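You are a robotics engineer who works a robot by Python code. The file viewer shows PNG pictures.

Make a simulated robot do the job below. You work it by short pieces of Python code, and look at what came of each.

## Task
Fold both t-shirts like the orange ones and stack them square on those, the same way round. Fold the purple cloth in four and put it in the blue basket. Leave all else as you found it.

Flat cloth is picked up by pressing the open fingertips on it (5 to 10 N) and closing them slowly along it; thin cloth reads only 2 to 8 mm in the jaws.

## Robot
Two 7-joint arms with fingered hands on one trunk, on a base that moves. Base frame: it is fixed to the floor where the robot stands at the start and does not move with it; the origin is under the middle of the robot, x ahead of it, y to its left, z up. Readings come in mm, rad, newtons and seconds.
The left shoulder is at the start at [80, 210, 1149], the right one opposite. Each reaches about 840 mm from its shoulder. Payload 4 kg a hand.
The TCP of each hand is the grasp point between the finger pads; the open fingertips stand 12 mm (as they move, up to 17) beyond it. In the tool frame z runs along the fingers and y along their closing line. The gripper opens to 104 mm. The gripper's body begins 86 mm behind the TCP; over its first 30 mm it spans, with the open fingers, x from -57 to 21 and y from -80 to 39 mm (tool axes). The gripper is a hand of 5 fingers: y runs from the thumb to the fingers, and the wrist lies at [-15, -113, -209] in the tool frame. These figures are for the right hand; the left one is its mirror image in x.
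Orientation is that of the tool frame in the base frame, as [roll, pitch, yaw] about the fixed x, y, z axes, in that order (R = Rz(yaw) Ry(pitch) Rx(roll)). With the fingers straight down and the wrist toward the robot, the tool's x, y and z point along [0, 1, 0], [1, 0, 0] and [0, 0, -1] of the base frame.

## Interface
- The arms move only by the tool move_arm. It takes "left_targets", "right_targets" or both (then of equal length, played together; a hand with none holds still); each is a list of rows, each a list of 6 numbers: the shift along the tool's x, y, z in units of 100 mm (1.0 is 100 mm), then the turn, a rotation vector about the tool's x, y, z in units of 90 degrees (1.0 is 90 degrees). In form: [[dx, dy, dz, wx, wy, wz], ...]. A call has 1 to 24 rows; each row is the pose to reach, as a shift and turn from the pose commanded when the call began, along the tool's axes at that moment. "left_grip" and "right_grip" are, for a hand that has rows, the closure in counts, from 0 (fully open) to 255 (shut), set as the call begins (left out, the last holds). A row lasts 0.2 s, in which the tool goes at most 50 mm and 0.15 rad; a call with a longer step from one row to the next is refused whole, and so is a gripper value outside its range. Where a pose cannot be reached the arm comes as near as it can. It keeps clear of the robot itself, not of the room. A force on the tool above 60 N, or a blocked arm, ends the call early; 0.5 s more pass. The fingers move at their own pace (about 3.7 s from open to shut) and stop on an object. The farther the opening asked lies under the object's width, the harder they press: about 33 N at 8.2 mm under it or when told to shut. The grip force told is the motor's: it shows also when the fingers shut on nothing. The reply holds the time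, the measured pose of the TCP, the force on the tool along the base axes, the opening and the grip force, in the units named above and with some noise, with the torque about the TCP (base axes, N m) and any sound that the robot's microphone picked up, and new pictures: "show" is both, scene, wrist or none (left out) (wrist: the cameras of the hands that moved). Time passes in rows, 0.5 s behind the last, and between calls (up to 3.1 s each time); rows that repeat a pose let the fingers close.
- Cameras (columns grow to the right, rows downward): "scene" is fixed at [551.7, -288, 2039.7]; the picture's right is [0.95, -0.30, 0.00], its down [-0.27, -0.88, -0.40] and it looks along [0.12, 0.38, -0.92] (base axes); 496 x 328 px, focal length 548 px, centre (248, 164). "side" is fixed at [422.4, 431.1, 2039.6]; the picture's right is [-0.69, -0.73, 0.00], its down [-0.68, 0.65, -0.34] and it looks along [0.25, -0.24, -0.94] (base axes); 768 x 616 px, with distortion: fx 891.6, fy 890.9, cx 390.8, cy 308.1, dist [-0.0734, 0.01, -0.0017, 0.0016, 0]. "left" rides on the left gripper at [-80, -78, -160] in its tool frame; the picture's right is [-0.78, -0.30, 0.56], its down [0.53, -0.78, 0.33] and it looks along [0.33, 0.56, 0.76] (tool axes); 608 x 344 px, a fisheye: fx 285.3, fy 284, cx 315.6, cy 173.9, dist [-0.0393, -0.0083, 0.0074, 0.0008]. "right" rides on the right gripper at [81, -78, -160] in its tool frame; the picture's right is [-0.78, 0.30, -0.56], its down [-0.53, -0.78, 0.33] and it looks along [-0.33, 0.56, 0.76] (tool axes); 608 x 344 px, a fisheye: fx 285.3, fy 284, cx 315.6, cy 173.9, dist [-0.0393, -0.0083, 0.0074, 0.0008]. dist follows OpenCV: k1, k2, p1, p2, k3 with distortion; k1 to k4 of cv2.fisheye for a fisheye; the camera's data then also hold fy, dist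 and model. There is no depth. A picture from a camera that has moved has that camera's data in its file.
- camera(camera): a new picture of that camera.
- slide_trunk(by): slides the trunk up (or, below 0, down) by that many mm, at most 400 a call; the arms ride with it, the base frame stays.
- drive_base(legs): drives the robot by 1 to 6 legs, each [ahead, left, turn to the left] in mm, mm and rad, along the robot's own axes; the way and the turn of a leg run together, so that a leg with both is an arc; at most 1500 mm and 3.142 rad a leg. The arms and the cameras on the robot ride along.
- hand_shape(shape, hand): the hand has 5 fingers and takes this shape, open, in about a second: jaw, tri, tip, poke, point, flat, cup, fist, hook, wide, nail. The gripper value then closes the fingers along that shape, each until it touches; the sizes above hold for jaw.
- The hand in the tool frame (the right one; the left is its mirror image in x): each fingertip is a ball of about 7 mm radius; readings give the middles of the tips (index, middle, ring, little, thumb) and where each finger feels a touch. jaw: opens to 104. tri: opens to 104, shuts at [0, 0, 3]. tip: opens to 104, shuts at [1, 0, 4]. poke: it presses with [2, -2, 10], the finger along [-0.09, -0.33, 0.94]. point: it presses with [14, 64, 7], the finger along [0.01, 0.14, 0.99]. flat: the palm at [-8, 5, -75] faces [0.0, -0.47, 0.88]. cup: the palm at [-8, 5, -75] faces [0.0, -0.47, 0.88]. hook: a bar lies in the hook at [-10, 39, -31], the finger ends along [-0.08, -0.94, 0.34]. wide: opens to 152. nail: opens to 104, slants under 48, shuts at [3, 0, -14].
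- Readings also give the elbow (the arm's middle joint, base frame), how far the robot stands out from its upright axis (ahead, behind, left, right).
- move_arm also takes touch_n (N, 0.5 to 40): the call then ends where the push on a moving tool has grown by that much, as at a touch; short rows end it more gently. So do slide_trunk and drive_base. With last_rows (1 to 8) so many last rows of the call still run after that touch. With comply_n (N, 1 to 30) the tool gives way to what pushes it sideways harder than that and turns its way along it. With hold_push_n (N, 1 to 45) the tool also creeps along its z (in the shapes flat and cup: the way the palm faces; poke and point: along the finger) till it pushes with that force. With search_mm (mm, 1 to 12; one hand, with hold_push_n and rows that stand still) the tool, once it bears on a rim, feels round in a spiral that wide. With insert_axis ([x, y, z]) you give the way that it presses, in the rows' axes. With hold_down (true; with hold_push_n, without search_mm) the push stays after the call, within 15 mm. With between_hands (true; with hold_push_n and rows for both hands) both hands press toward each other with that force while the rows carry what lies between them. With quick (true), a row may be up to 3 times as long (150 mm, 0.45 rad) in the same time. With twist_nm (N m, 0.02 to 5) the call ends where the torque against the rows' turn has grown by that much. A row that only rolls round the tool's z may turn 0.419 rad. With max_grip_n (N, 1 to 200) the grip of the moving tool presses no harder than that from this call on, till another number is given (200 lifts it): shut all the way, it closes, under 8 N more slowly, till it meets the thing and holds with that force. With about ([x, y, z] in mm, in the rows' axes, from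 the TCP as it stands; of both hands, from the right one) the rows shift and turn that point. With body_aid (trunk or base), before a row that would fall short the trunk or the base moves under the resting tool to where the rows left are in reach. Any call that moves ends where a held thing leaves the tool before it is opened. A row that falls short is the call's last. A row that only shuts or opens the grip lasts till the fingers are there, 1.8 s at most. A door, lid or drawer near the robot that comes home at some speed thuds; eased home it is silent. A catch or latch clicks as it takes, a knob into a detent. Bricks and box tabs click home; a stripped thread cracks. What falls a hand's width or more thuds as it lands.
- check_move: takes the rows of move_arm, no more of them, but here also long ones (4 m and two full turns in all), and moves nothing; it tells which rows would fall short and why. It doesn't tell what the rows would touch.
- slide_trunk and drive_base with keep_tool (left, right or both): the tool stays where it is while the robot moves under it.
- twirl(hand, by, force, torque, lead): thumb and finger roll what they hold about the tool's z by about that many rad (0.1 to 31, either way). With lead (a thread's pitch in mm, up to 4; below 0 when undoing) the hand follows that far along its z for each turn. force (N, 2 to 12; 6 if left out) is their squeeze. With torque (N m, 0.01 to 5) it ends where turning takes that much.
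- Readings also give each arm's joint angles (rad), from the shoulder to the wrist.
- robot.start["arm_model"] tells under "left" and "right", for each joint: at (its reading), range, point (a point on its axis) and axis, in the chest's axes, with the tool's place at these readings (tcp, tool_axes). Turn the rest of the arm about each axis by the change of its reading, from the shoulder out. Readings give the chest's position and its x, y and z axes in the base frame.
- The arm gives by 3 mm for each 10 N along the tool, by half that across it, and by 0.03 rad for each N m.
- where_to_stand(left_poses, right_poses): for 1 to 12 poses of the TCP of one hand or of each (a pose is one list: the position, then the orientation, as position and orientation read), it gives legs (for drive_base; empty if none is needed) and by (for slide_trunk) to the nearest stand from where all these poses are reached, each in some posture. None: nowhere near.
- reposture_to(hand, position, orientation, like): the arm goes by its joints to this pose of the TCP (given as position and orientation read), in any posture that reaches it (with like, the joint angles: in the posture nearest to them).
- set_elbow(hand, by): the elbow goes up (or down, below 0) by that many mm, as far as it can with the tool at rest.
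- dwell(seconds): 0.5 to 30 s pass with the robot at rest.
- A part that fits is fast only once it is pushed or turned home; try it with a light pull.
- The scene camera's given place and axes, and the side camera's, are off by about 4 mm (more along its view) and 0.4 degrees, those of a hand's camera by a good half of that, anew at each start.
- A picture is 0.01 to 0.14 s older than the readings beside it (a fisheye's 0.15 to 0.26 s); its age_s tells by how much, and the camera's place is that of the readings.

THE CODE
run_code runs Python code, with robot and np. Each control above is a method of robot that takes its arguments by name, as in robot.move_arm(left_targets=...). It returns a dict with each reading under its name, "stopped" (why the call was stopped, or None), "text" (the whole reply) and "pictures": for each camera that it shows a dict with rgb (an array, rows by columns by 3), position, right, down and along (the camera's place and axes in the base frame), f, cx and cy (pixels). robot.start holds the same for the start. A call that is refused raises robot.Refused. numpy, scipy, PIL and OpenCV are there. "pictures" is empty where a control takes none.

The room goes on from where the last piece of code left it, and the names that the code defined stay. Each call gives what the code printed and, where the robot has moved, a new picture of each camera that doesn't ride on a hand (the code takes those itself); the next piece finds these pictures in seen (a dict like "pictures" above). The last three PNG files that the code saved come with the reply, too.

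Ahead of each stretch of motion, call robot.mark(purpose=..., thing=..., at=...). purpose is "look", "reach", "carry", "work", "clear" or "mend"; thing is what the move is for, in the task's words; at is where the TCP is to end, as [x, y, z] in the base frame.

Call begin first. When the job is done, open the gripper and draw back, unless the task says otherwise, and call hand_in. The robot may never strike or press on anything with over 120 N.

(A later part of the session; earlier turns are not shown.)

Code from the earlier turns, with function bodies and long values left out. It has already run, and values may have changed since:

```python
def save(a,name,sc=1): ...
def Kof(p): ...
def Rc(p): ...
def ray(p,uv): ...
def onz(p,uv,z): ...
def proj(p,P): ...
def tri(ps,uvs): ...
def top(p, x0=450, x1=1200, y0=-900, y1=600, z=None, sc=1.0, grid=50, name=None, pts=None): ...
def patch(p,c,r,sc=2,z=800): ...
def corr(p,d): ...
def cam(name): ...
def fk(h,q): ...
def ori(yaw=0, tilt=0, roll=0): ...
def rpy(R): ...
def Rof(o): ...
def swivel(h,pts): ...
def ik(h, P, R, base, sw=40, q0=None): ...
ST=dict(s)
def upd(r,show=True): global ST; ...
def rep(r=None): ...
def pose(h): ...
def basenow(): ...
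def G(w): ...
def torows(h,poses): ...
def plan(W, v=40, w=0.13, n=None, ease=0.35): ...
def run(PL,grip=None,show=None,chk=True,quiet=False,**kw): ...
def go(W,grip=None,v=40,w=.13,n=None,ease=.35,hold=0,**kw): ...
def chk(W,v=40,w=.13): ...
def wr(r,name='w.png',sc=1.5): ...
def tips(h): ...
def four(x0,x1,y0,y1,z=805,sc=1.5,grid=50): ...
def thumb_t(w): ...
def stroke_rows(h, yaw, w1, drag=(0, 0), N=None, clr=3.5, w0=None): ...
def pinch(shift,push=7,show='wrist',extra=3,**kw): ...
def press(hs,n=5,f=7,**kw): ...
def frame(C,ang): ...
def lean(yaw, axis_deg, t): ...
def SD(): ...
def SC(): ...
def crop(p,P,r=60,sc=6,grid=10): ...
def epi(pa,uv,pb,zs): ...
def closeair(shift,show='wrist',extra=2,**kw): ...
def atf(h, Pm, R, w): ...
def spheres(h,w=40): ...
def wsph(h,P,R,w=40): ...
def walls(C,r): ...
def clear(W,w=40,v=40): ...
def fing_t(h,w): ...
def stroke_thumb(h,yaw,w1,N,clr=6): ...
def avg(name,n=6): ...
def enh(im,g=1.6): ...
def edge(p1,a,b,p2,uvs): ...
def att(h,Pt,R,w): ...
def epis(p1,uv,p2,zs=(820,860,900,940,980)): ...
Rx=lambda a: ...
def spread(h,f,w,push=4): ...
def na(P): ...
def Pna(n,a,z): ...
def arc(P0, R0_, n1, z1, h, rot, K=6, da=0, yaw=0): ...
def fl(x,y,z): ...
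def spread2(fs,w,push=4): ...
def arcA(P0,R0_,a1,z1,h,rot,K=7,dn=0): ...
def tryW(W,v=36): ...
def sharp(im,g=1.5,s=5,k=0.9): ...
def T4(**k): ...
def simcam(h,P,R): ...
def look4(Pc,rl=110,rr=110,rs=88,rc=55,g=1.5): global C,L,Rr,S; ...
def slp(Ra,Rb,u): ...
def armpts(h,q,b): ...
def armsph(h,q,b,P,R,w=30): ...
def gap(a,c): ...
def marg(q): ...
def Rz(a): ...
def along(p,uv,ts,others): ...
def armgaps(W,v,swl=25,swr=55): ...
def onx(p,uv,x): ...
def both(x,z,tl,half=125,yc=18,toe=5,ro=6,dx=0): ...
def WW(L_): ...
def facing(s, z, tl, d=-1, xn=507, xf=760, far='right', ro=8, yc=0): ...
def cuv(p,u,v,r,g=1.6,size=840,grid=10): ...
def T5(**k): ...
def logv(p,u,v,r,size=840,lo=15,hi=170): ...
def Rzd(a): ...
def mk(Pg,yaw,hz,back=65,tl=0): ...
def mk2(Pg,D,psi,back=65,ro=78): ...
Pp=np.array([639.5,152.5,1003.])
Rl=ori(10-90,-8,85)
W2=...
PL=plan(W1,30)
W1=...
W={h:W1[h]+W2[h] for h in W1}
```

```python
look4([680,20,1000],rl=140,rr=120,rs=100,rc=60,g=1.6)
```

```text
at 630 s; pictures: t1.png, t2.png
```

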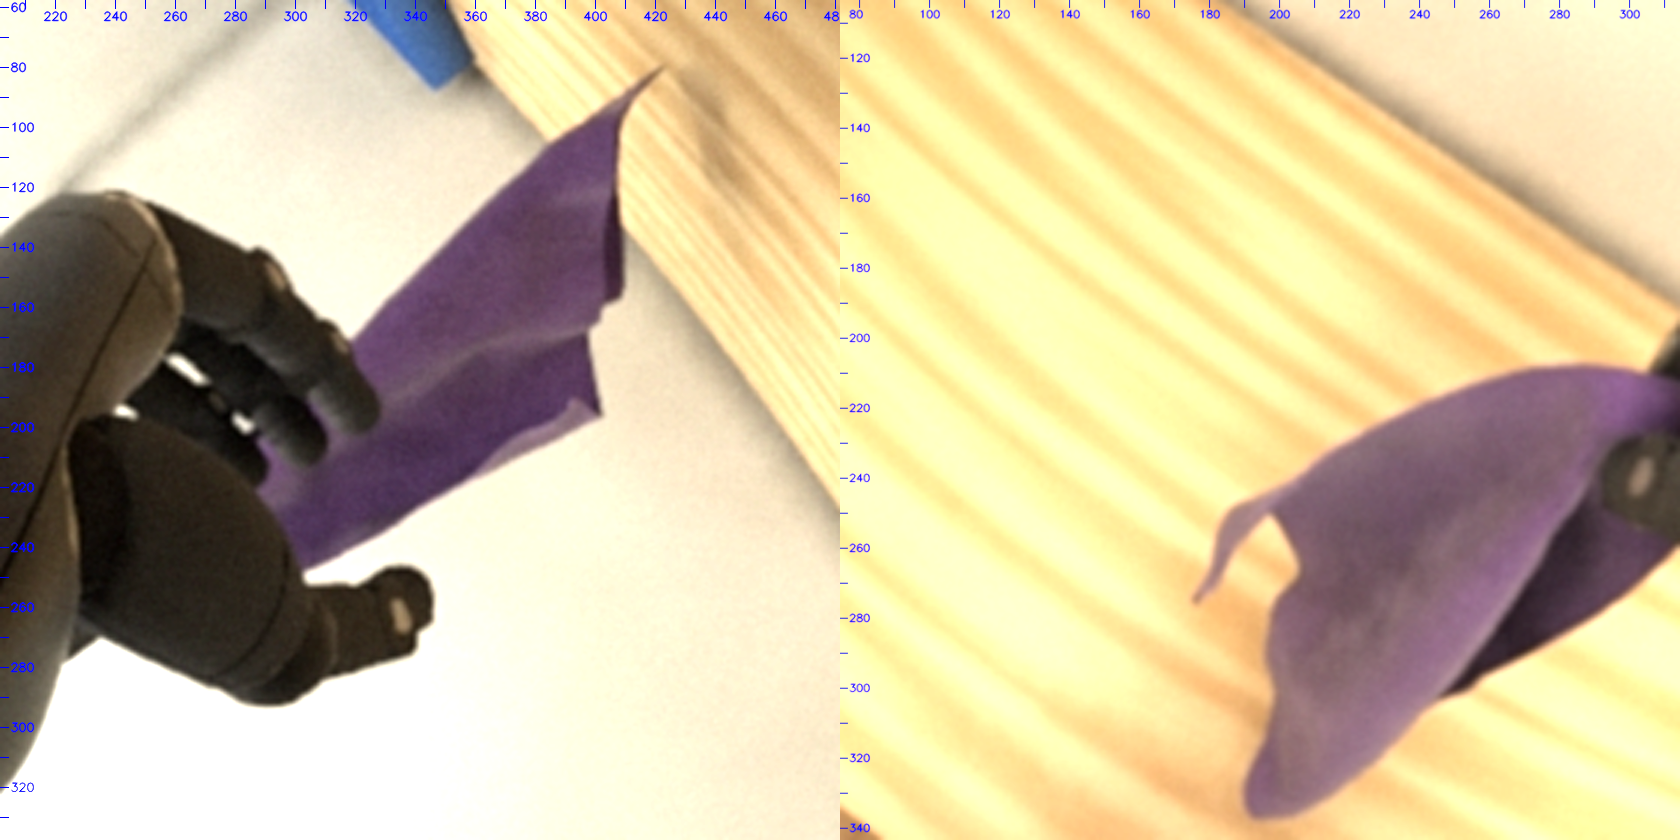

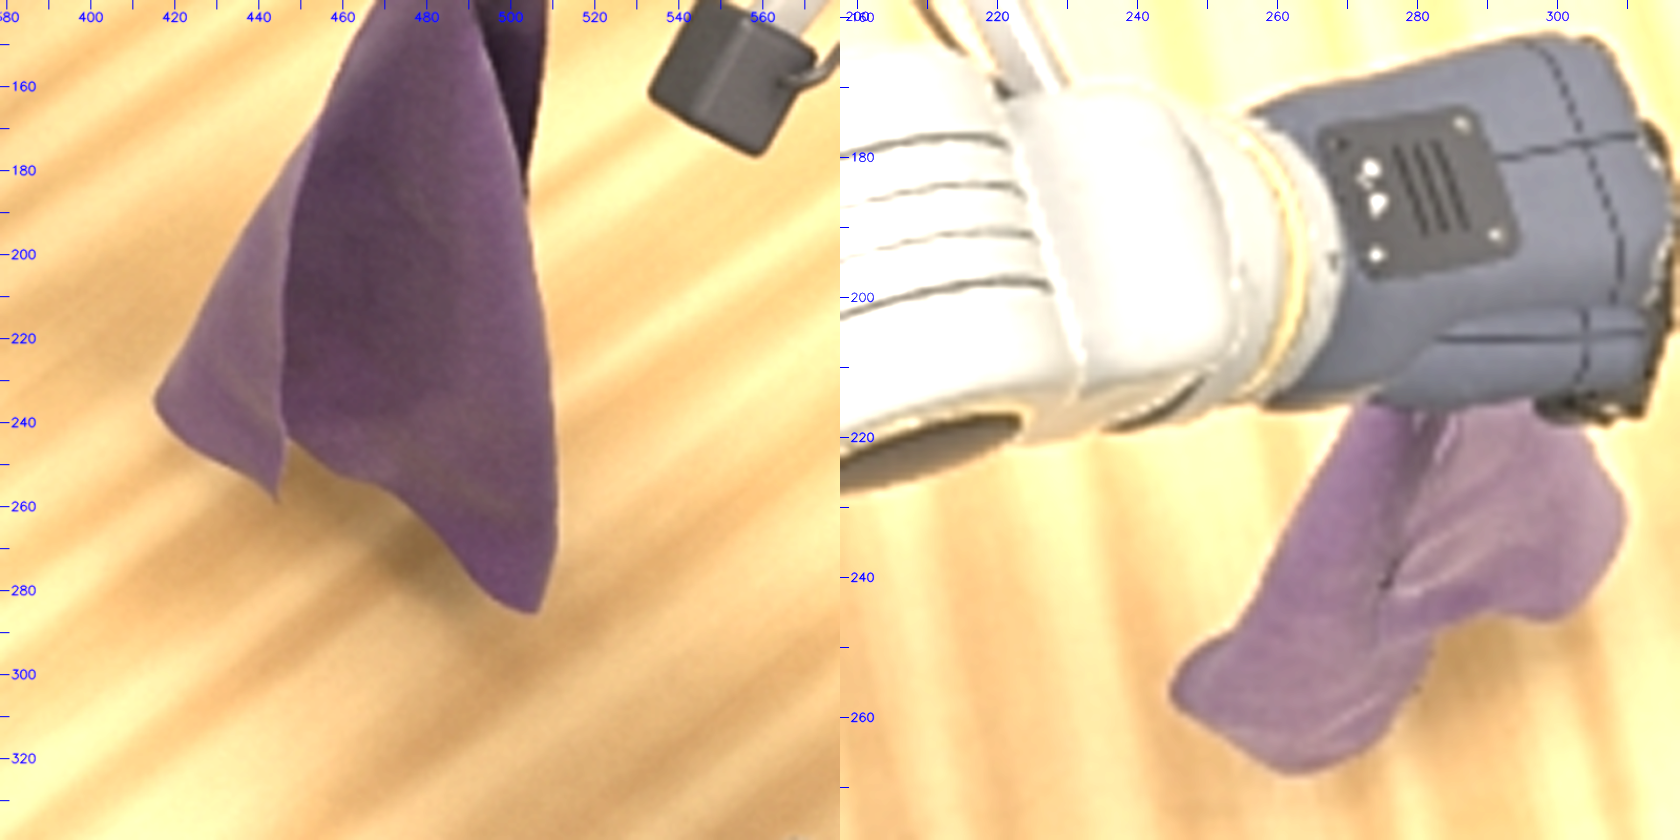

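```python
L=avg('left',4);Rr=avg('right',4);S=avg('side',4);C=avg('scene',5)
c1=T5(S=(445,259),R=(176,276));T5(S=(445,259),L=(393,191))
cb=T5(L=(423,80),C=(275,250))
save(np.hstack([cuv(L,385,190,35,1.8),cuv(Rr,195,262,35,1.5)]),'t1.png')
save(np.hstack([cuv(S,440,230,40,1.7),cuv(C,280,240,36,1.4)]),'t2.png')
```

```text
{'S': (445, 259), 'R': (176, 276)} [707.  52. 947.] [0.6 0.6] to right grip 257.0 {'L': [391.0, 196.0], 'C': [266.0, 208.0]}
{'S': (445, 259), 'L': (393, 191)} [707.  48. 941.] [1.3 1.3] to right grip 263.0 {'R': [178.0, 278.0], 'C': [266.0, 211.0]}
{'L': (423, 80), 'C': (275, 250)} [701. -29. 810.] [24.8 24.8] to right grip 387.0 {'R': [207.0, 313.0], 'S': [480.0, 263.0]}
at 630 s; pictures: t1.png, t2.png
```

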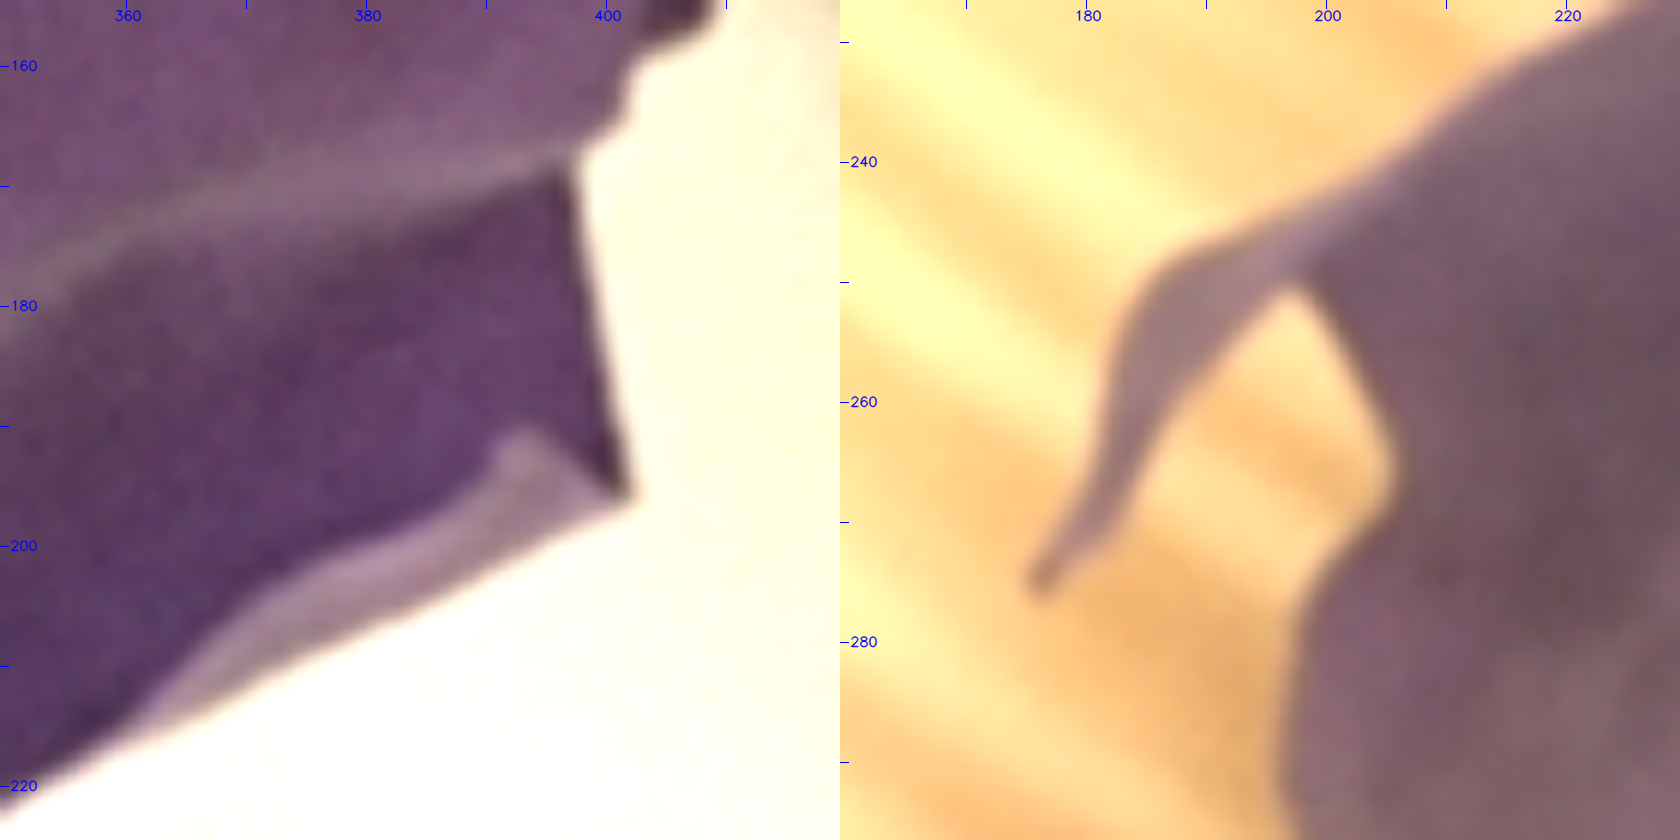

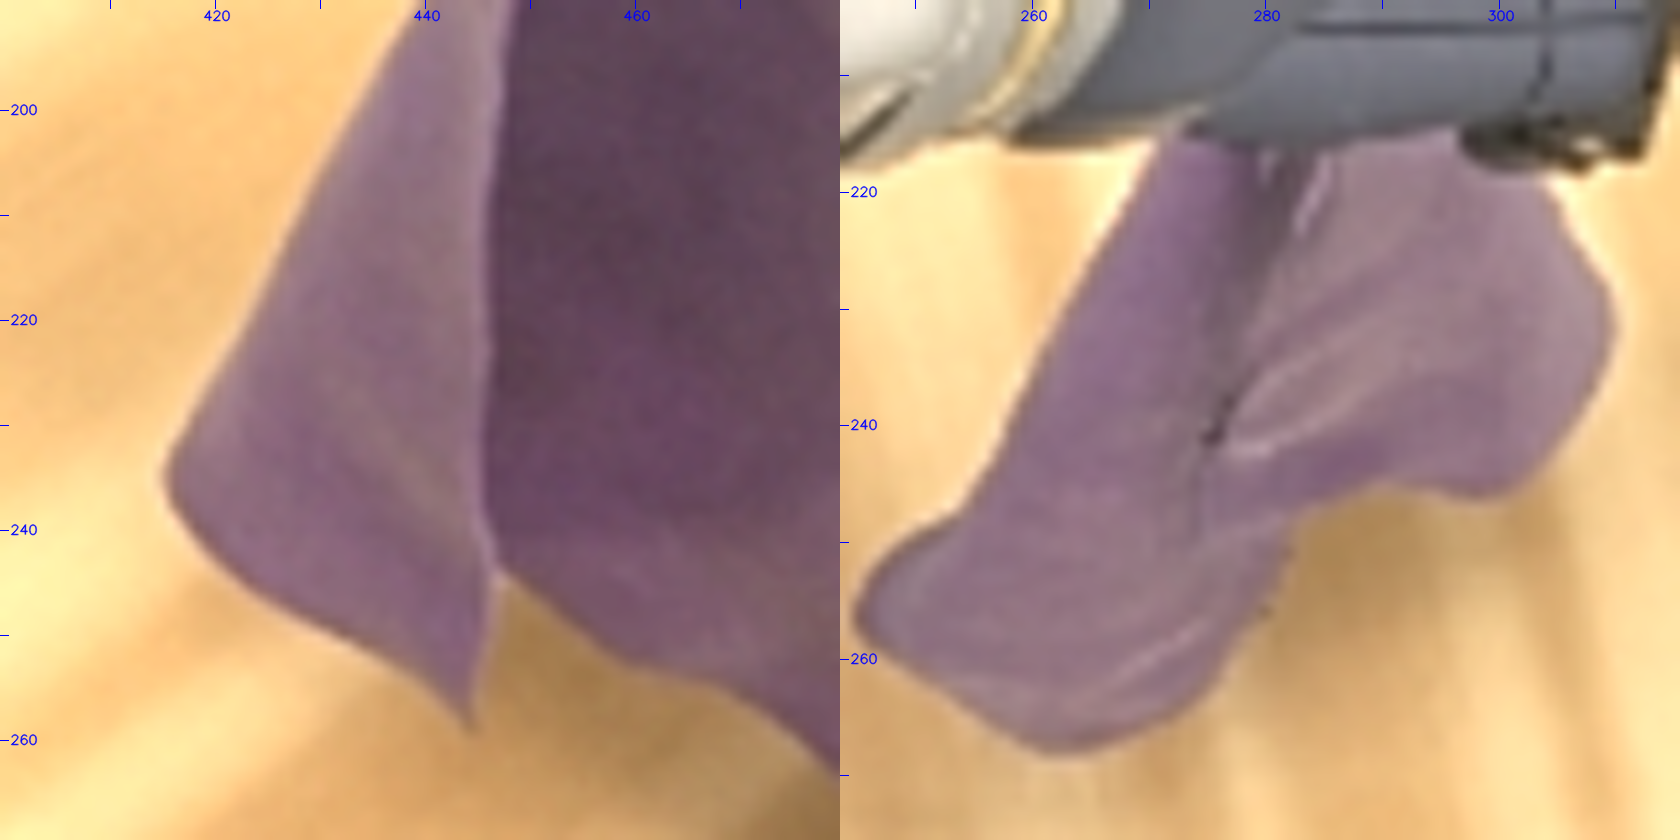

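```python
c1=T5(S=(444.5,259),R=(176,276),L=(392.5,192))
print('up',edge(S,(445.5,250),(447,200),L,[(392,191),(389,196),(380,200),(370,204),(362,213),(345,224)]).round(0))
print('up R',edge(Rr,(176,276),(198,249),S,[(444.5,259),(446,246),(445.3,235),(446,215),(447.5,195)]).round(0))
print('low',edge(S,(444.5,258),(422,244),Rr,[(176,276),(179,269),(181,262),(182,255),(186,249)]).round(0))
T5(S=(415.5,235),R=(186,248));T5(S=(415.5,235),L=(402,196))
# body lobe nearest the robot
T5(S=(503,285),R=(196,336));T5(S=(470,256),R=(198,280));T5(S=(458,252),R=(205,266))
```

```text
{'S': (444.5, 259), 'R': (176, 276), 'L': (392.5, 192)} [708.  50. 942.] [0.5 1.9 2.4] to right grip 261.0 {'C': [266.0, 210.0]}
up [[ 712.   45.  942.]
 [ 708.   49.  949.]
 [ 714.   44.  963.]
 [ 720.   38.  978.]
 [ 717.   43.  995.]
 [ 722.   40. 1025.]]
up R [[ 707.   52.  946.]
 [ 709.   50.  981.]
 [ 715.   48. 1003.]
 [ 721.   44. 1047.]
 [ 725.   41. 1090.]]
low [[707.  52. 949.]
 [720.  52. 943.]
 [731.  54. 941.]
 [741.  57. 943.]
 [756.  56. 932.]]
{'S': (415.5, 235), 'R': (186, 248)} [756.  56. 946.] [2.5 2.5] to right grip 261.0 {'L': [399.0, 204.0], 'C': [287.0, 200.0]}
{'S': (415.5, 235), 'L': (402, 196)} [762.  50. 934.] [1.6 1.6] to right grip 272.0 {'R': [191.0, 248.0], 'C': [290.0, 204.0]}
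{'S': (503, 285), 'R': (196, 336)} [648. -21. 831.] [0.9 0.9] to right grip 372.0 {'L': [419.0, 88.0], 'C': [249.0, 262.0]}
{'S': (470, 256), 'R': (198, 280)} [702.  23. 948.] [15.4 15.4] to right grip 251.0 {'L': [378.0, 179.0], 'C': [268.0, 222.0]}
{'S': (458, 252), 'R': (205, 266)} [722.  25. 945.] [20.2 20.2] to right grip 253.0 {'L': [383.0, 183.0], 'C': [277.0, 218.0]}
at 630 s; pictures: none, as the robot has not moved
```

```python
PLf,RLf=pose('left')
Rl=ori(0-90,3,83);Pp=np.array([725,50,957.])
W={'left':[(np.array([620,62,972.]),slp(RLf,Rl,.8)),(Pp-45*Rl[:,2],Rl),(Pp,Rl)]};chk(W,30)
robot.mark(purpose='reach',thing='purple cloth',at=Pp.round(0).tolist())
r=go(W,grip={'left':30},v=26,ease=.6,hold=1)
look4(Pp,rl=60,rr=45,rs=45,rc=35,g=1.7)
```

```text
8 every row is in reach
left fingertips at the last pose, as now bent (base frame): [[728.0, 27.0, 952.0], [730.0, 28.0, 969.0], [729.0, 29.0, 986.0], [718.0, 28.0, 1002.0], [728.0, 76.0, 956.0]]
t 632.6 stopped None base [48.3, 39.7, 0.002] chest [54.1, 38.7, 1177.8]
  l [725.4, 51.1, 956.9] F [-1.7, 1.1, 1.8] w 29.5 g 0.1 el [272.0, 327.0, 925.0] q [0.4, 0.61, -0.96, 1.39, 0.88, -0.26, -1.84]
  r [721.9, -12.2, 1195.4] F [-1.0, 1.7, 0.2] w 0.0 g 16.5 el [384.0, -13.0, 1146.0] q [-0.53, 1.52, 0.47, 1.05, -0.6, -1.6, -0.02]
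   {"left joints allow a turn about the tool's z of": [3.84, -5.061], 'stops so far': 1}
at 634 s; pictures: scene, side, t1.png, t2.png
```

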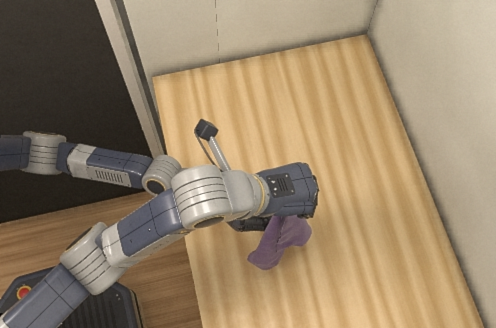

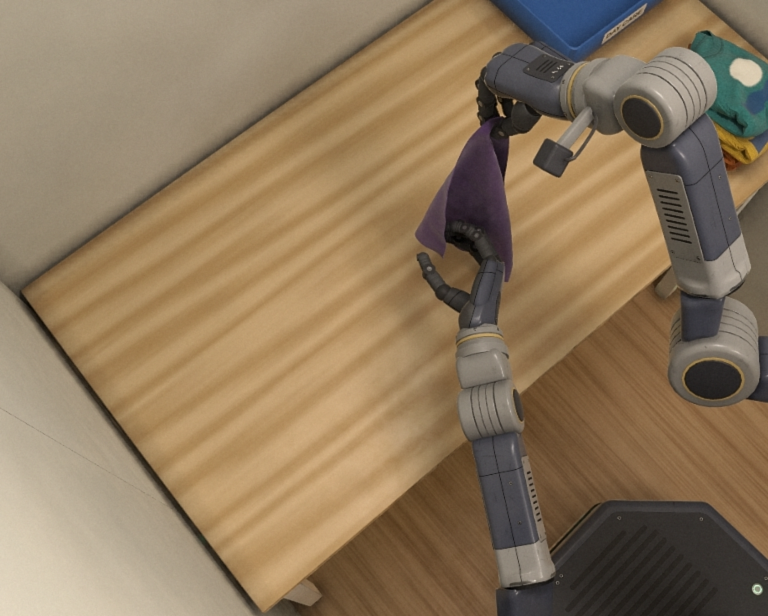

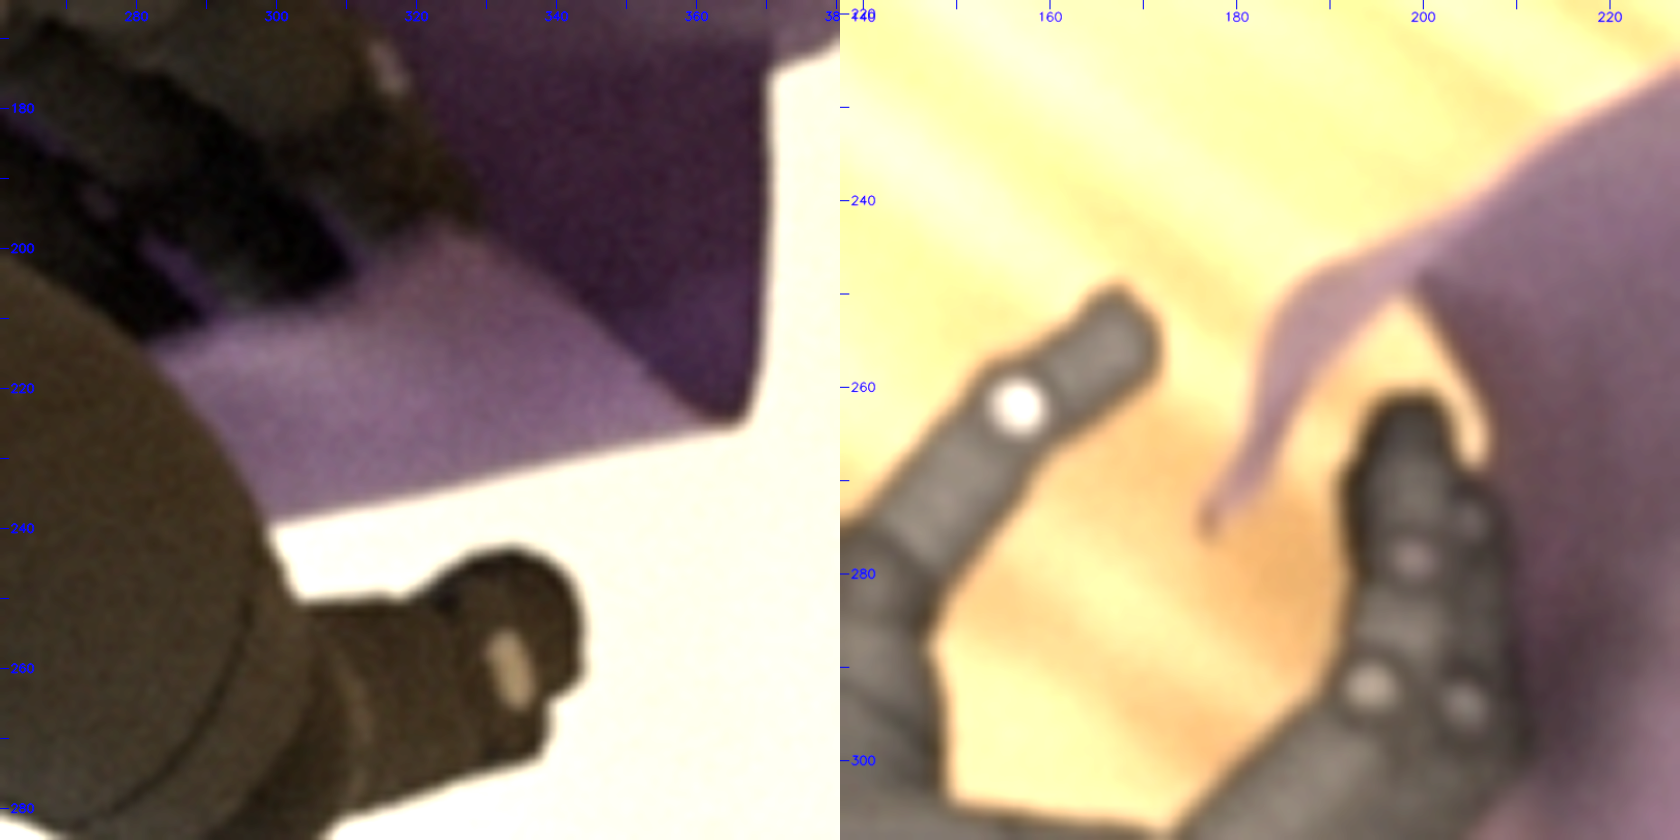

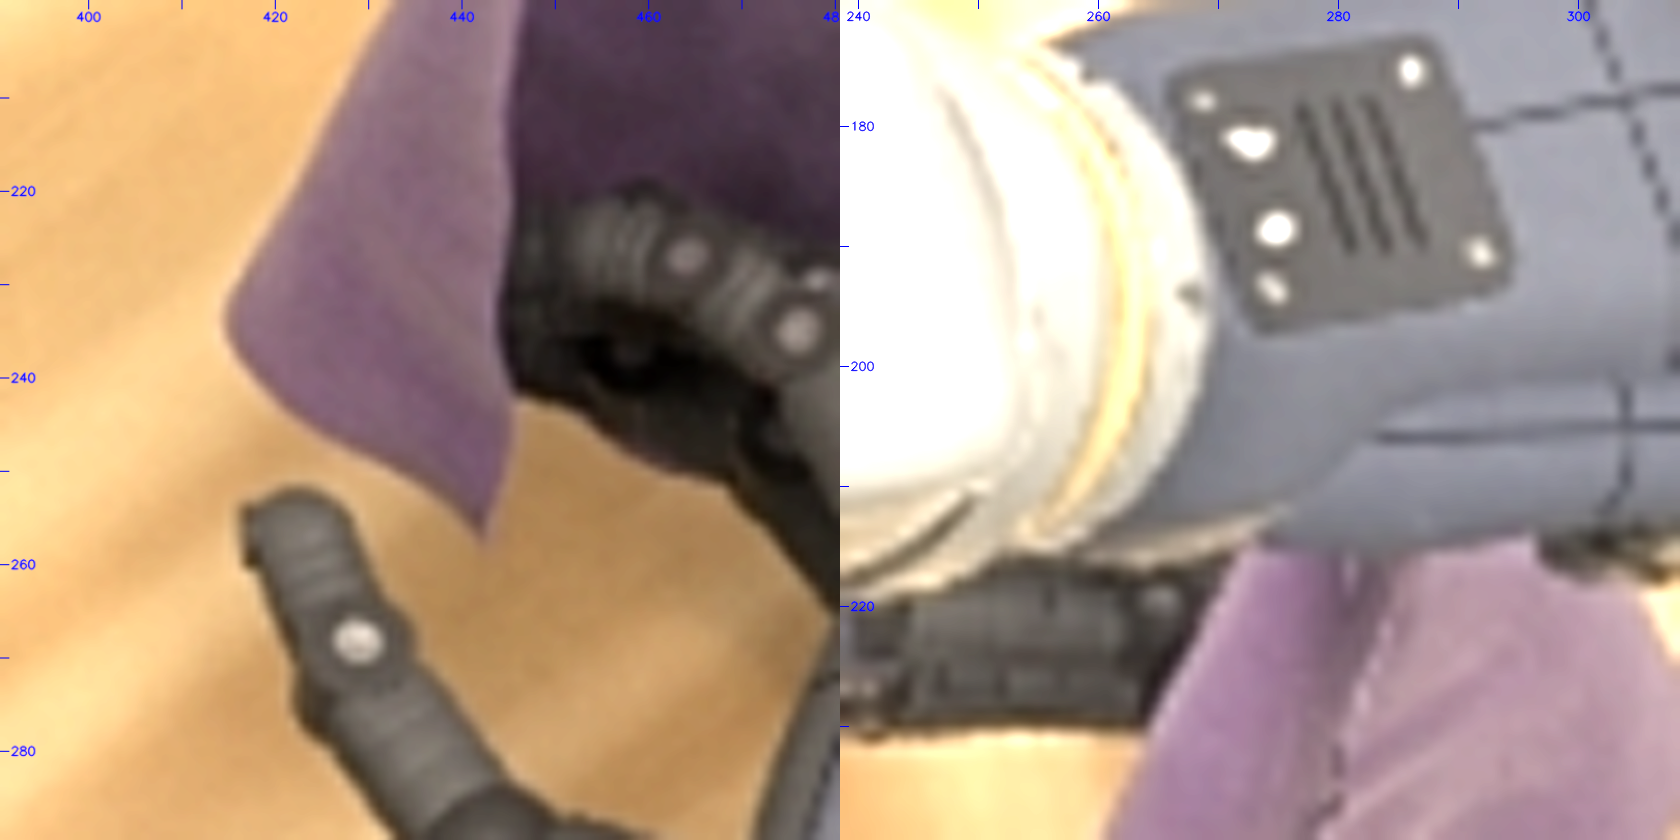

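```python
c1=T5(L=(325,197),S=(442.5,258),R=(177,276));PLf,RLf=pose('left');ct=(c1-PLf)@RLf;print(ct.round(0))
assert -24<ct[0]<-8 and -22<ct[2]<-8
r=closeair({'left':0},show=None,max_grip_n=16)
print(np.round(ST['left_fingertips'],0))
look4(Pp,rl=60,rr=45,rs=45,rc=35,g=1.7)
```

```text
{'L': (325, 197), 'S': (442.5, 258), 'R': (177, 276)} [708.  48. 942.] [6.9 4.  3. ] to right grip 261.0 {'C': [267.0, 211.0]}
[-17.   2. -15.]
t 636.7 stopped None base [48.3, 39.7, 0.002] chest [54.2, 38.7, 1177.8]
  l [725.4, 51.2, 956.9] F [-1.7, 1.0, 1.9] w 0.0 g 16.7 el [272.0, 327.0, 925.0] q [0.4, 0.61, -0.96, 1.39, 0.88, -0.26, -1.84]
  r [722.1, -12.2, 1195.2] F [-1.0, 1.6, 0.1] w 0.0 g 15.6 el [384.0, -13.0, 1146.0] q [-0.53, 1.52, 0.47, 1.05, -0.6, -1.6, -0.02]
   {"left joints allow a turn about the tool's z of": [3.84, -5.061], 'stops so far': 1}
[[ -2.   5.   5.]
 [ 12.   2.   4.]
 [ 28.   0.   2.]
 [ 42.   2. -12.]
 [  2.  -8.   4.]]
at 637 s; pictures: scene, side, t1.png, t2.png
```

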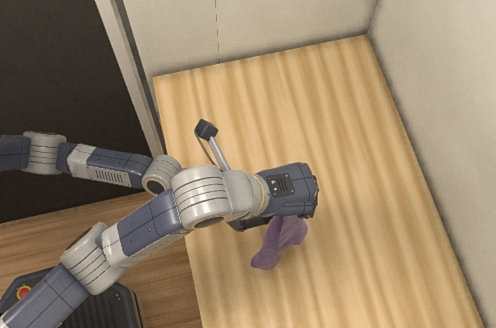

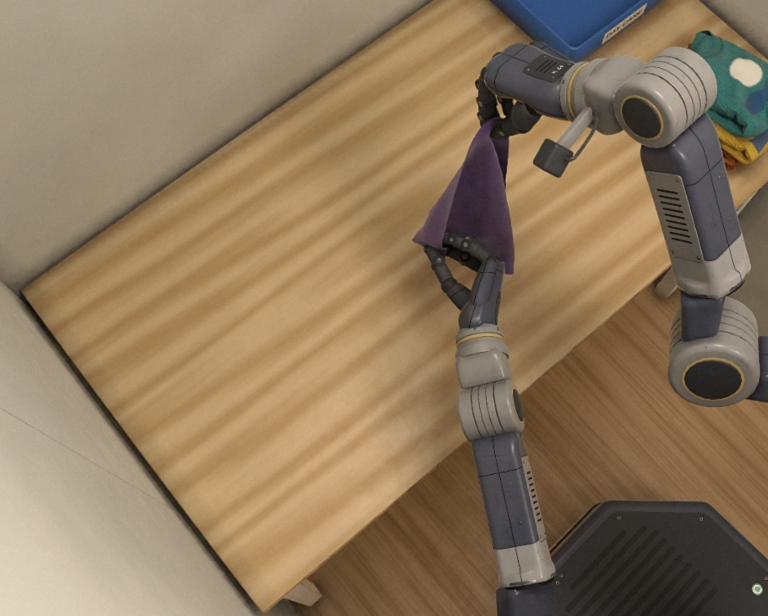

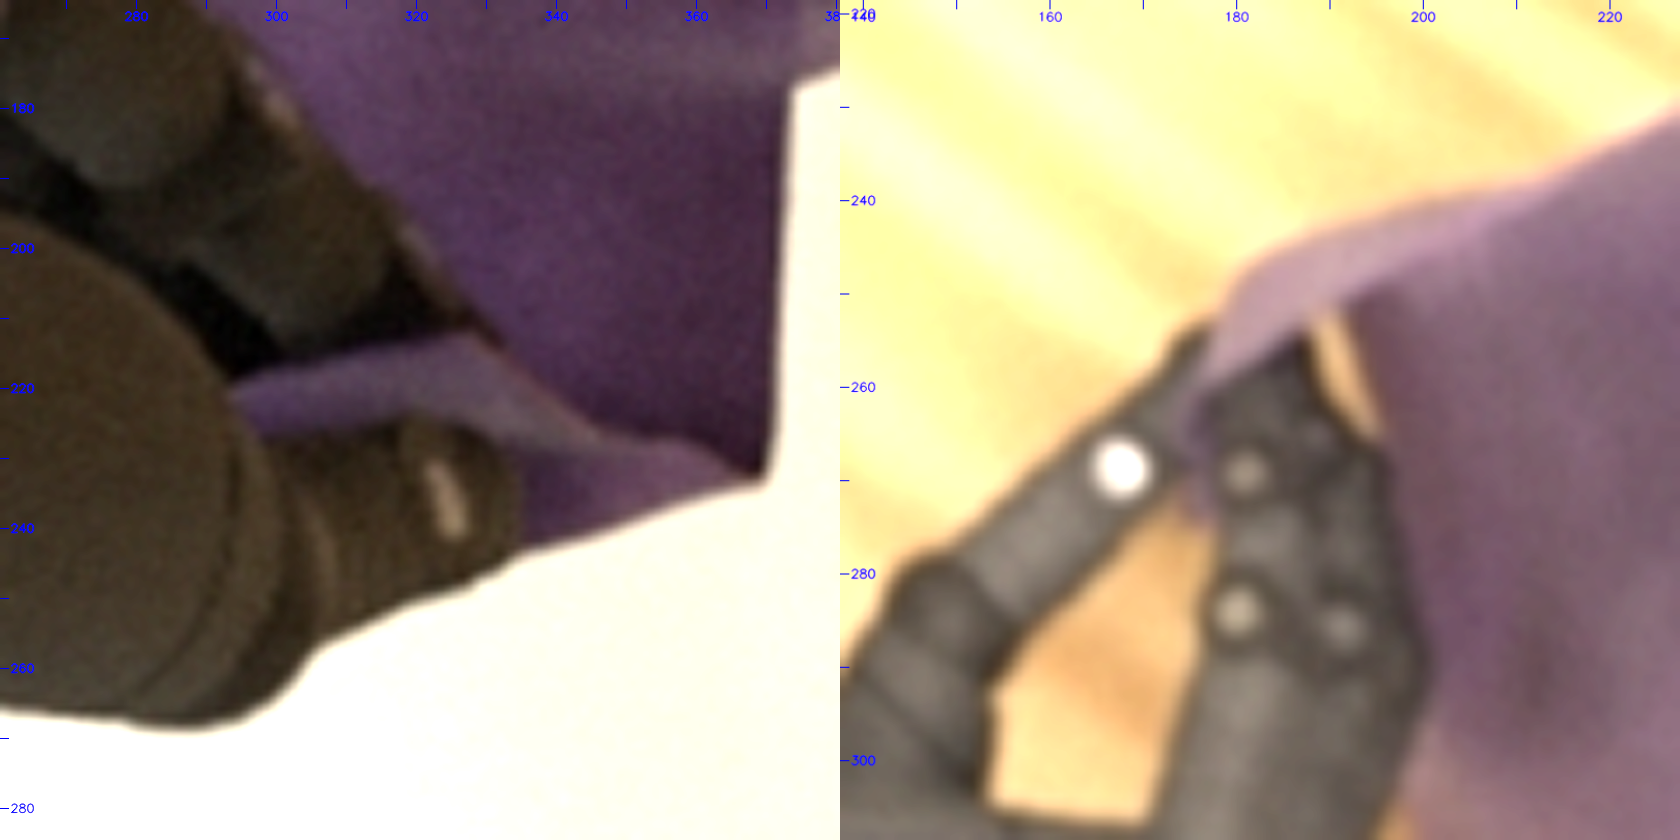

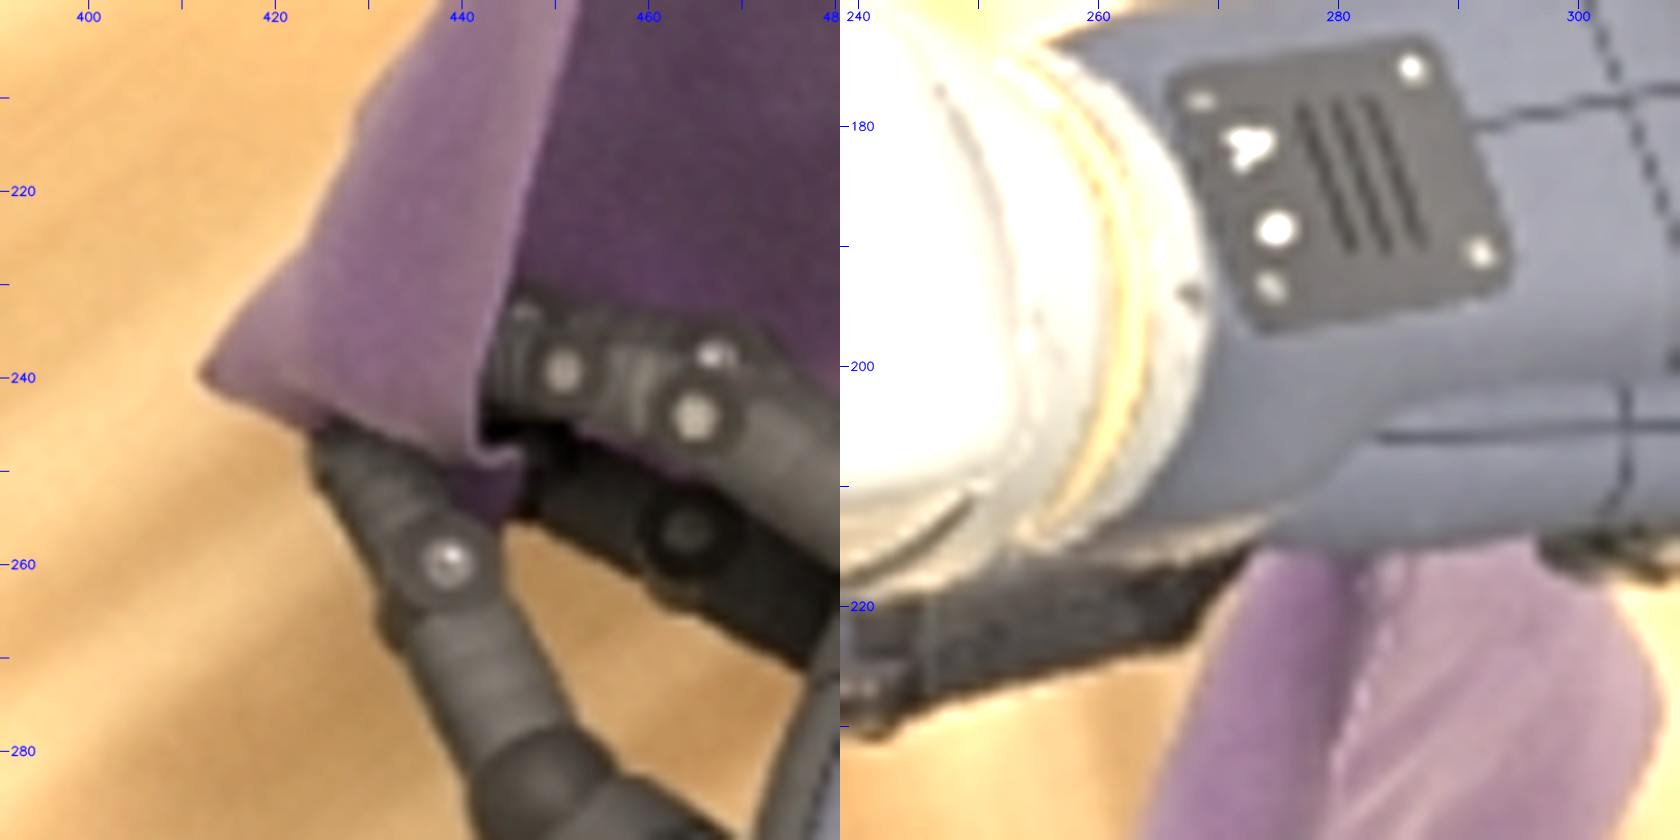

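```python
TA=-3.3;nT=Rzd(TA)@[1,0,0];uT=Rzd(TA)@[0,1,0];E0=np.array([519.,0,0])
def fac(t,z,tl,a=-14,Lg=251,ro=6,d=-1,dt=0,sh=(0,0,0)):
    # t: place along the table edge (about base y); tl>0: fingers point along the fold direction d
    Pn=E0+a*nT+(t+dt)*uT+[0,0,z]+np.array(sh);Pf=E0+(a+Lg)*nT+(t-dt)*uT+[0,0,z]+np.array(sh)
    return {'left':(Pn,ori(-90+TA,-d*tl,ro)),'right':(Pf,ori(90+TA,d*tl,ro))}
seq0=[(13,1114,5),(-17,1066,10),(-107,975,10),(-202,885,10),(-152,905,0),(-92,888,-13),(-52,845,-23),(-23,823,-27),(15,870,-27)]
for d in(-1,1):
 for bx in(180,220,260):
  for cz in(1178,1250):
   for off in(-60,0,60):
    b=(bx,40,0,cz);tf=40+off+d*95;res=[]
    for h in('left','right'):
        best=None
        for sw in(35,55,75):
            q=None;o=[]
            for s,z,tl in seq0:
                P,R=fac(tf+d*s,z,tl,d=d)[h];q,e,el,sv=ik(h,P,R,b,sw,q);o.append((e,marg(q),abs(el[1]-40),q[3]))
            o=np.array(o);sc=(int(o[:,0].max()),float(round(o[:,1].min(),2)),int(o[:,2].max()),sw)
            if best is None or (sc[0],-sc[1])<(best[0],-best[1]):best=sc
        res.append(best)
    if res[0][0]<2 and res[1][0]<2: print(d,bx,cz,off,res)
```

```text
-1 180 1178 -60 [(0, 0.49, 461, 75), (0, 0.21, 380, 75)]
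-1 180 1178 0 [(0, 0.44, 479, 75), (0, 0.24, 368, 75)]
-1 220 1178 -60 [(0, 0.36, 431, 55), (0, 0.25, 417, 75)]
-1 220 1178 0 [(0, 0.3, 437, 55), (0, 0.31, 403, 75)]
-1 220 1178 60 [(0, 0.26, 485, 75), (0, 0.33, 382, 75)]
-1 220 1250 -60 [(0, 0.42, 425, 55), (0, 0.37, 410, 75)]
-1 220 1250 0 [(0, 0.36, 472, 75), (0, 0.43, 382, 75)]
-1 220 1250 60 [(0, 0.23, 480, 75), (0, 0.11, 303, 35)]
-1 260 1178 -60 [(0, 0.24, 439, 55), (0, 0.28, 441, 75)]
-1 260 1178 0 [(0, 0.16, 433, 55), (0, 0.34, 428, 75)]
-1 260 1178 60 [(0, 0.09, 491, 75), (0, 0.39, 408, 75)]
-1 260 1250 -60 [(0, 0.3, 433, 55), (0, 0.39, 434, 75)]
-1 260 1250 0 [(0, 0.23, 473, 75), (0, 0.45, 406, 75)]
-1 260 1250 60 [(0, 0.05, 485, 75), (0, 0.49, 386, 75)]
1 180 1178 -60 [(0, 0.49, 467, 75), (0, 0.14, 337, 35)]
1 220 1178 -60 [(0, 0.37, 473, 75), (0, 0.48, 421, 75)]
1 220 1178 0 [(0, 0.25, 472, 75), (0, 0.23, 333, 35)]
1 220 1250 -60 [(0, 0.27, 458, 75), (0, 0.46, 379, 55)]
1 260 1178 -60 [(0, 0.22, 475, 75), (0, 0.5, 444, 75)]
1 260 1178 0 [(0, 0.08, 473, 75), (0, 0.49, 424, 75)]
1 260 1178 60 [(0, 0.03, 472, 35), (0, 0.17, 322, 35)]
1 260 1250 -60 [(0, 0.12, 460, 75), (0, 0.64, 429, 75)]
1 260 1250 0 [(0, 0.07, 480, 75), (0, 0.49, 381, 55)]
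at 637 s; pictures: none, as the robot has not moved
```

```python
def spreadW(sh,t0=-158,z=1114,Lg=244):
    e=fac(t0,z,5,Lg=Lg,sh=sh);PLf,RLf=pose('left');PRt,RRt=pose('right')
    Wl=[];Wr=[]
    d0=(PLf-PRt)/np.linalg.norm(PLf-PRt);d1=(e['left'][0]-e['right'][0])/Lg
    for u in(1/3,2/3):
        pr=PRt+u*(e['right'][0]-PRt)+[0,0,10];dd=np.sin((1-u)*1.57)*d0+np.sin(u*1.57)*d1;dd/=np.linalg.norm(dd)
        Wr.append((pr,slp(RRt,e['right'][1],min(1,u*1.15))));Wl.append((pr+232*dd,slp(RLf,e['left'][1],u)))
    return {'left':Wl+[e['left']],'right':Wr+[e['right']]}
for sh,t0 in[((-165,60,0),-158),((-165,60,0),-100),((-150,60,0),-100),((-135,60,0),-100),((-150,60,0),-50)]:
    W=spreadW(sh,t0);print(sh,t0,end=' ');tryW(W,36)
clear(W,10,36);armgaps(W,36,55,60)
```

```text
(-165, 60, 0) -158 14 left hand would fall short: row 11, 12, 13, 14 (row 11: the arm would meet the other arm; short by 6.0 mm and 0.017 rad; the last pose is in reach with the trunk moved by -100.0 mm; with body_aid the 
(-165, 60, 0) -100 14 left hand would fall short: row 12, 13, 14 (row 12: the arm would meet the other arm; short by 30.0 mm and 0.105 rad; the last pose is in reach with the trunk moved by -150.0 mm; with body_aid the rob
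(-150, 60, 0) -100 14 left hand would fall short: row 12, 13, 14 (row 12: the arm would meet the other arm; short by 27.0 mm and 0.105 rad; the last pose is in reach with the trunk moved by -150.0 mm; with body_aid the rob
(-135, 60, 0) -100 14 left hand would fall short: row 12 (row 12: the arm would meet the other arm; short by 12.0 mm and 0.052 rad; the last pose is in reach with the trunk moved by -150.0 mm; with body_aid the robot looks
(-150, 60, 0) -50 14 left hand would fall short: row 12, 13, 14 (row 12: the arm would meet the other arm; short by 16.0 mm and 0.052 rad; the last pose is in reach with the trunk moved by -150.0 mm; with body_aid the rob
hand-hand [165, 162, 160, 158, 157, 158, 159, 161, 164, 164, 165, 155, 144, 136] walls b/l/r [371. 325. 477.]
[(161, 0.44, 1.1, 243), (158, 0.47, 0.97, 239), (154, 0.47, 0.84, 236), (152, 0.47, 0.72, 234), (151, 0.47, 0.62, 232), (152, 0.47, 0.53, 232), (154, 0.47, 0.46, 231), (157, 0.47, 0.41, 231), (160, 0.43, 0.39, 231), (164, 0.39, 0.38, 232), (167, 0.35, 0.41, 233), (156, 0.31, 0.45, 235), (145, 0.28, 0.44, 239), (137, 0.26, 0.42, 244)]
at 637 s; pictures: scene, side
```

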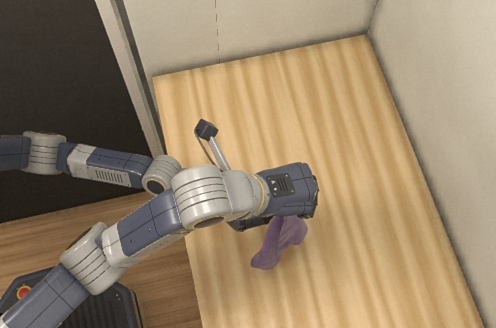

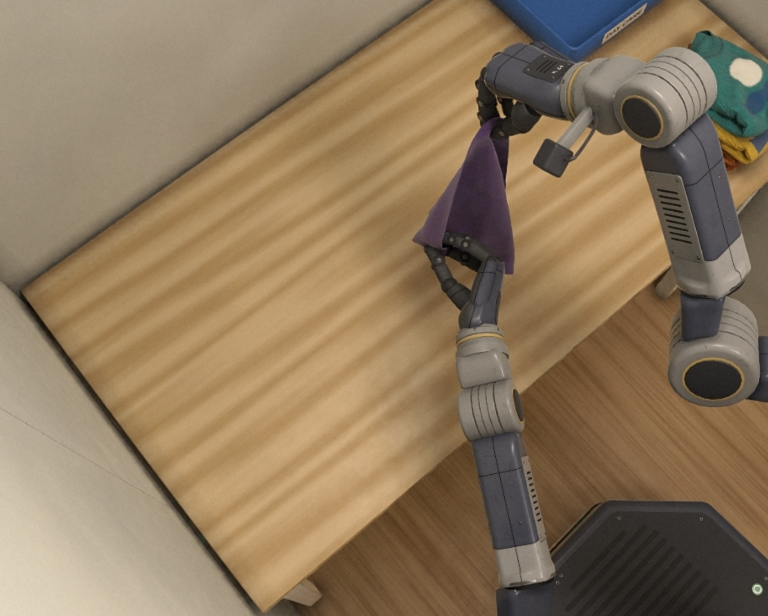

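```python
def spreadW(sh,t0=-158,z=1114,Lg=244,k=1.15,tl=5,ro=6):
    e=fac(t0,z,tl,Lg=Lg,sh=sh,ro=ro);PLf,RLf=pose('left');PRt,RRt=pose('right')
    Wl=[];Wr=[]
    d0=(PLf-PRt)/np.linalg.norm(PLf-PRt);d1=(e['left'][0]-e['right'][0])/Lg
    for u in(1/3,2/3):
        pr=PRt+u*(e['right'][0]-PRt)+[0,0,10];dd=np.sin((1-u)*1.57)*d0+np.sin(u*1.57)*d1;dd/=np.linalg.norm(dd)
        Wr.append((pr,slp(RRt,e['right'][1],min(1,u*k))));Wl.append((pr+232*dd,slp(RLf,e['left'][1],u)))
    return {'left':Wl+[e['left']],'right':Wr+[e['right']]}
for sh,t0,k,tl in[((-150,60,0),-158,1.5,5),((-150,60,0),-100,1.5,-10),((-150,60,0),0,1.5,-10),((-120,60,0),-100,1.5,-10),((-100,60,0),-100,1.5,0),((-150,60,0),-200,1.5,-10)]:
    W=spreadW(sh,t0,k=k,tl=tl);print(sh,t0,k,tl,end=' ');tryW(W,36)
b=basenow();q=np.array(ST['right_joint angles']);print(swivel('right',fk('right',q)[2]))
W=spreadW((-150,60,0),-130)
for sw in(-30,-10,10,30,50,70):
    o=[]
    for P,R in [pose('right')]+W['right']:
        q2,e,el,sv=ik('right',P,R,b,sw,q);o.append((round(e),round(marg(q2),2),el.round(0).tolist()))
    print(sw,o)
```

```text
(-150, 60, 0) -158 1.5 5 17 left hand would fall short: row 16 (row 16: the arm would meet the other arm; short by 29.0 mm and 0.087 rad; the last pose is in reach with the trunk moved by -100.0 mm; with body_aid the robot looks
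(-150, 60, 0) -100 1.5 -10 16 left hand would fall short: row 15 (row 15: the arm would meet the other arm; short by 21.0 mm and 0.07 rad; the last pose is in reach with the trunk moved by -150.0 mm; with body_aid the robot looks 
(-150, 60, 0) 0 1.5 -10 16 every row is in reach
(-120, 60, 0) -100 1.5 -10 16 every row is in reach
(-100, 60, 0) -100 1.5 0 16 left hand would fall short: row 15, 16 (row 15: the arm would meet the other arm; short by 11.0 mm and 0.035 rad; the last pose is in reach with the trunk moved by -200.0 mm; with body_aid the robot l
(-150, 60, 0) -200 1.5 -10 17 left hand would fall short: row 15, 16, 17 (row 15: the arm would meet the other arm; short by 6.0 mm and 0.017 rad; another posture of the arm reaches the last pose; with body_aid the robot looks for
-29.79556267709088
-30 [(0, 0.44, [382.0, -16.0, 1150.0]), (0, 0.15, [404.0, -61.0, 1146.0]), (0, 0.03, [381.0, -26.0, 1245.0]), (0, 0.03, [363.0, -31.0, 1297.0])]
-10 [(0, 0.36, [403.0, -65.0, 1132.0]), (0, 0.15, [417.0, -115.0, 1128.0]), (0, 0.03, [381.0, -26.0, 1245.0]), (0, 0.03, [363.0, -31.0, 1297.0])]
10 [(0, 0.34, [419.0, -119.0, 1132.0]), (0, 0.21, [423.0, -172.0, 1128.0]), (0, 0.03, [381.0, -26.0, 1245.0]), (0, 0.03, [363.0, -31.0, 1297.0])]
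30 [(0, 0.37, [426.0, -172.0, 1149.0]), (0, 0.32, [420.0, -224.0, 1144.0]), (0, 0.03, [381.0, -26.0, 1245.0]), (0, 0.03, [363.0, -31.0, 1297.0])]
50 [(0, 0.43, [425.0, -207.0, 1173.0]), (0, 0.41, [414.0, -257.0, 1165.0]), (0, 0.03, [381.0, -26.0, 1245.0]), (0, 0.03, [363.0, -31.0, 1297.0])]
70 [(0, 0.48, [422.0, -226.0, 1192.0]), (1, 0.5, [407.0, -279.0, 1188.0]), (0, 0.03, [381.0, -26.0, 1245.0]), (0, 0.03, [363.0, -30.0, 1297.0])]
at 637 s; pictures: scene, side
```

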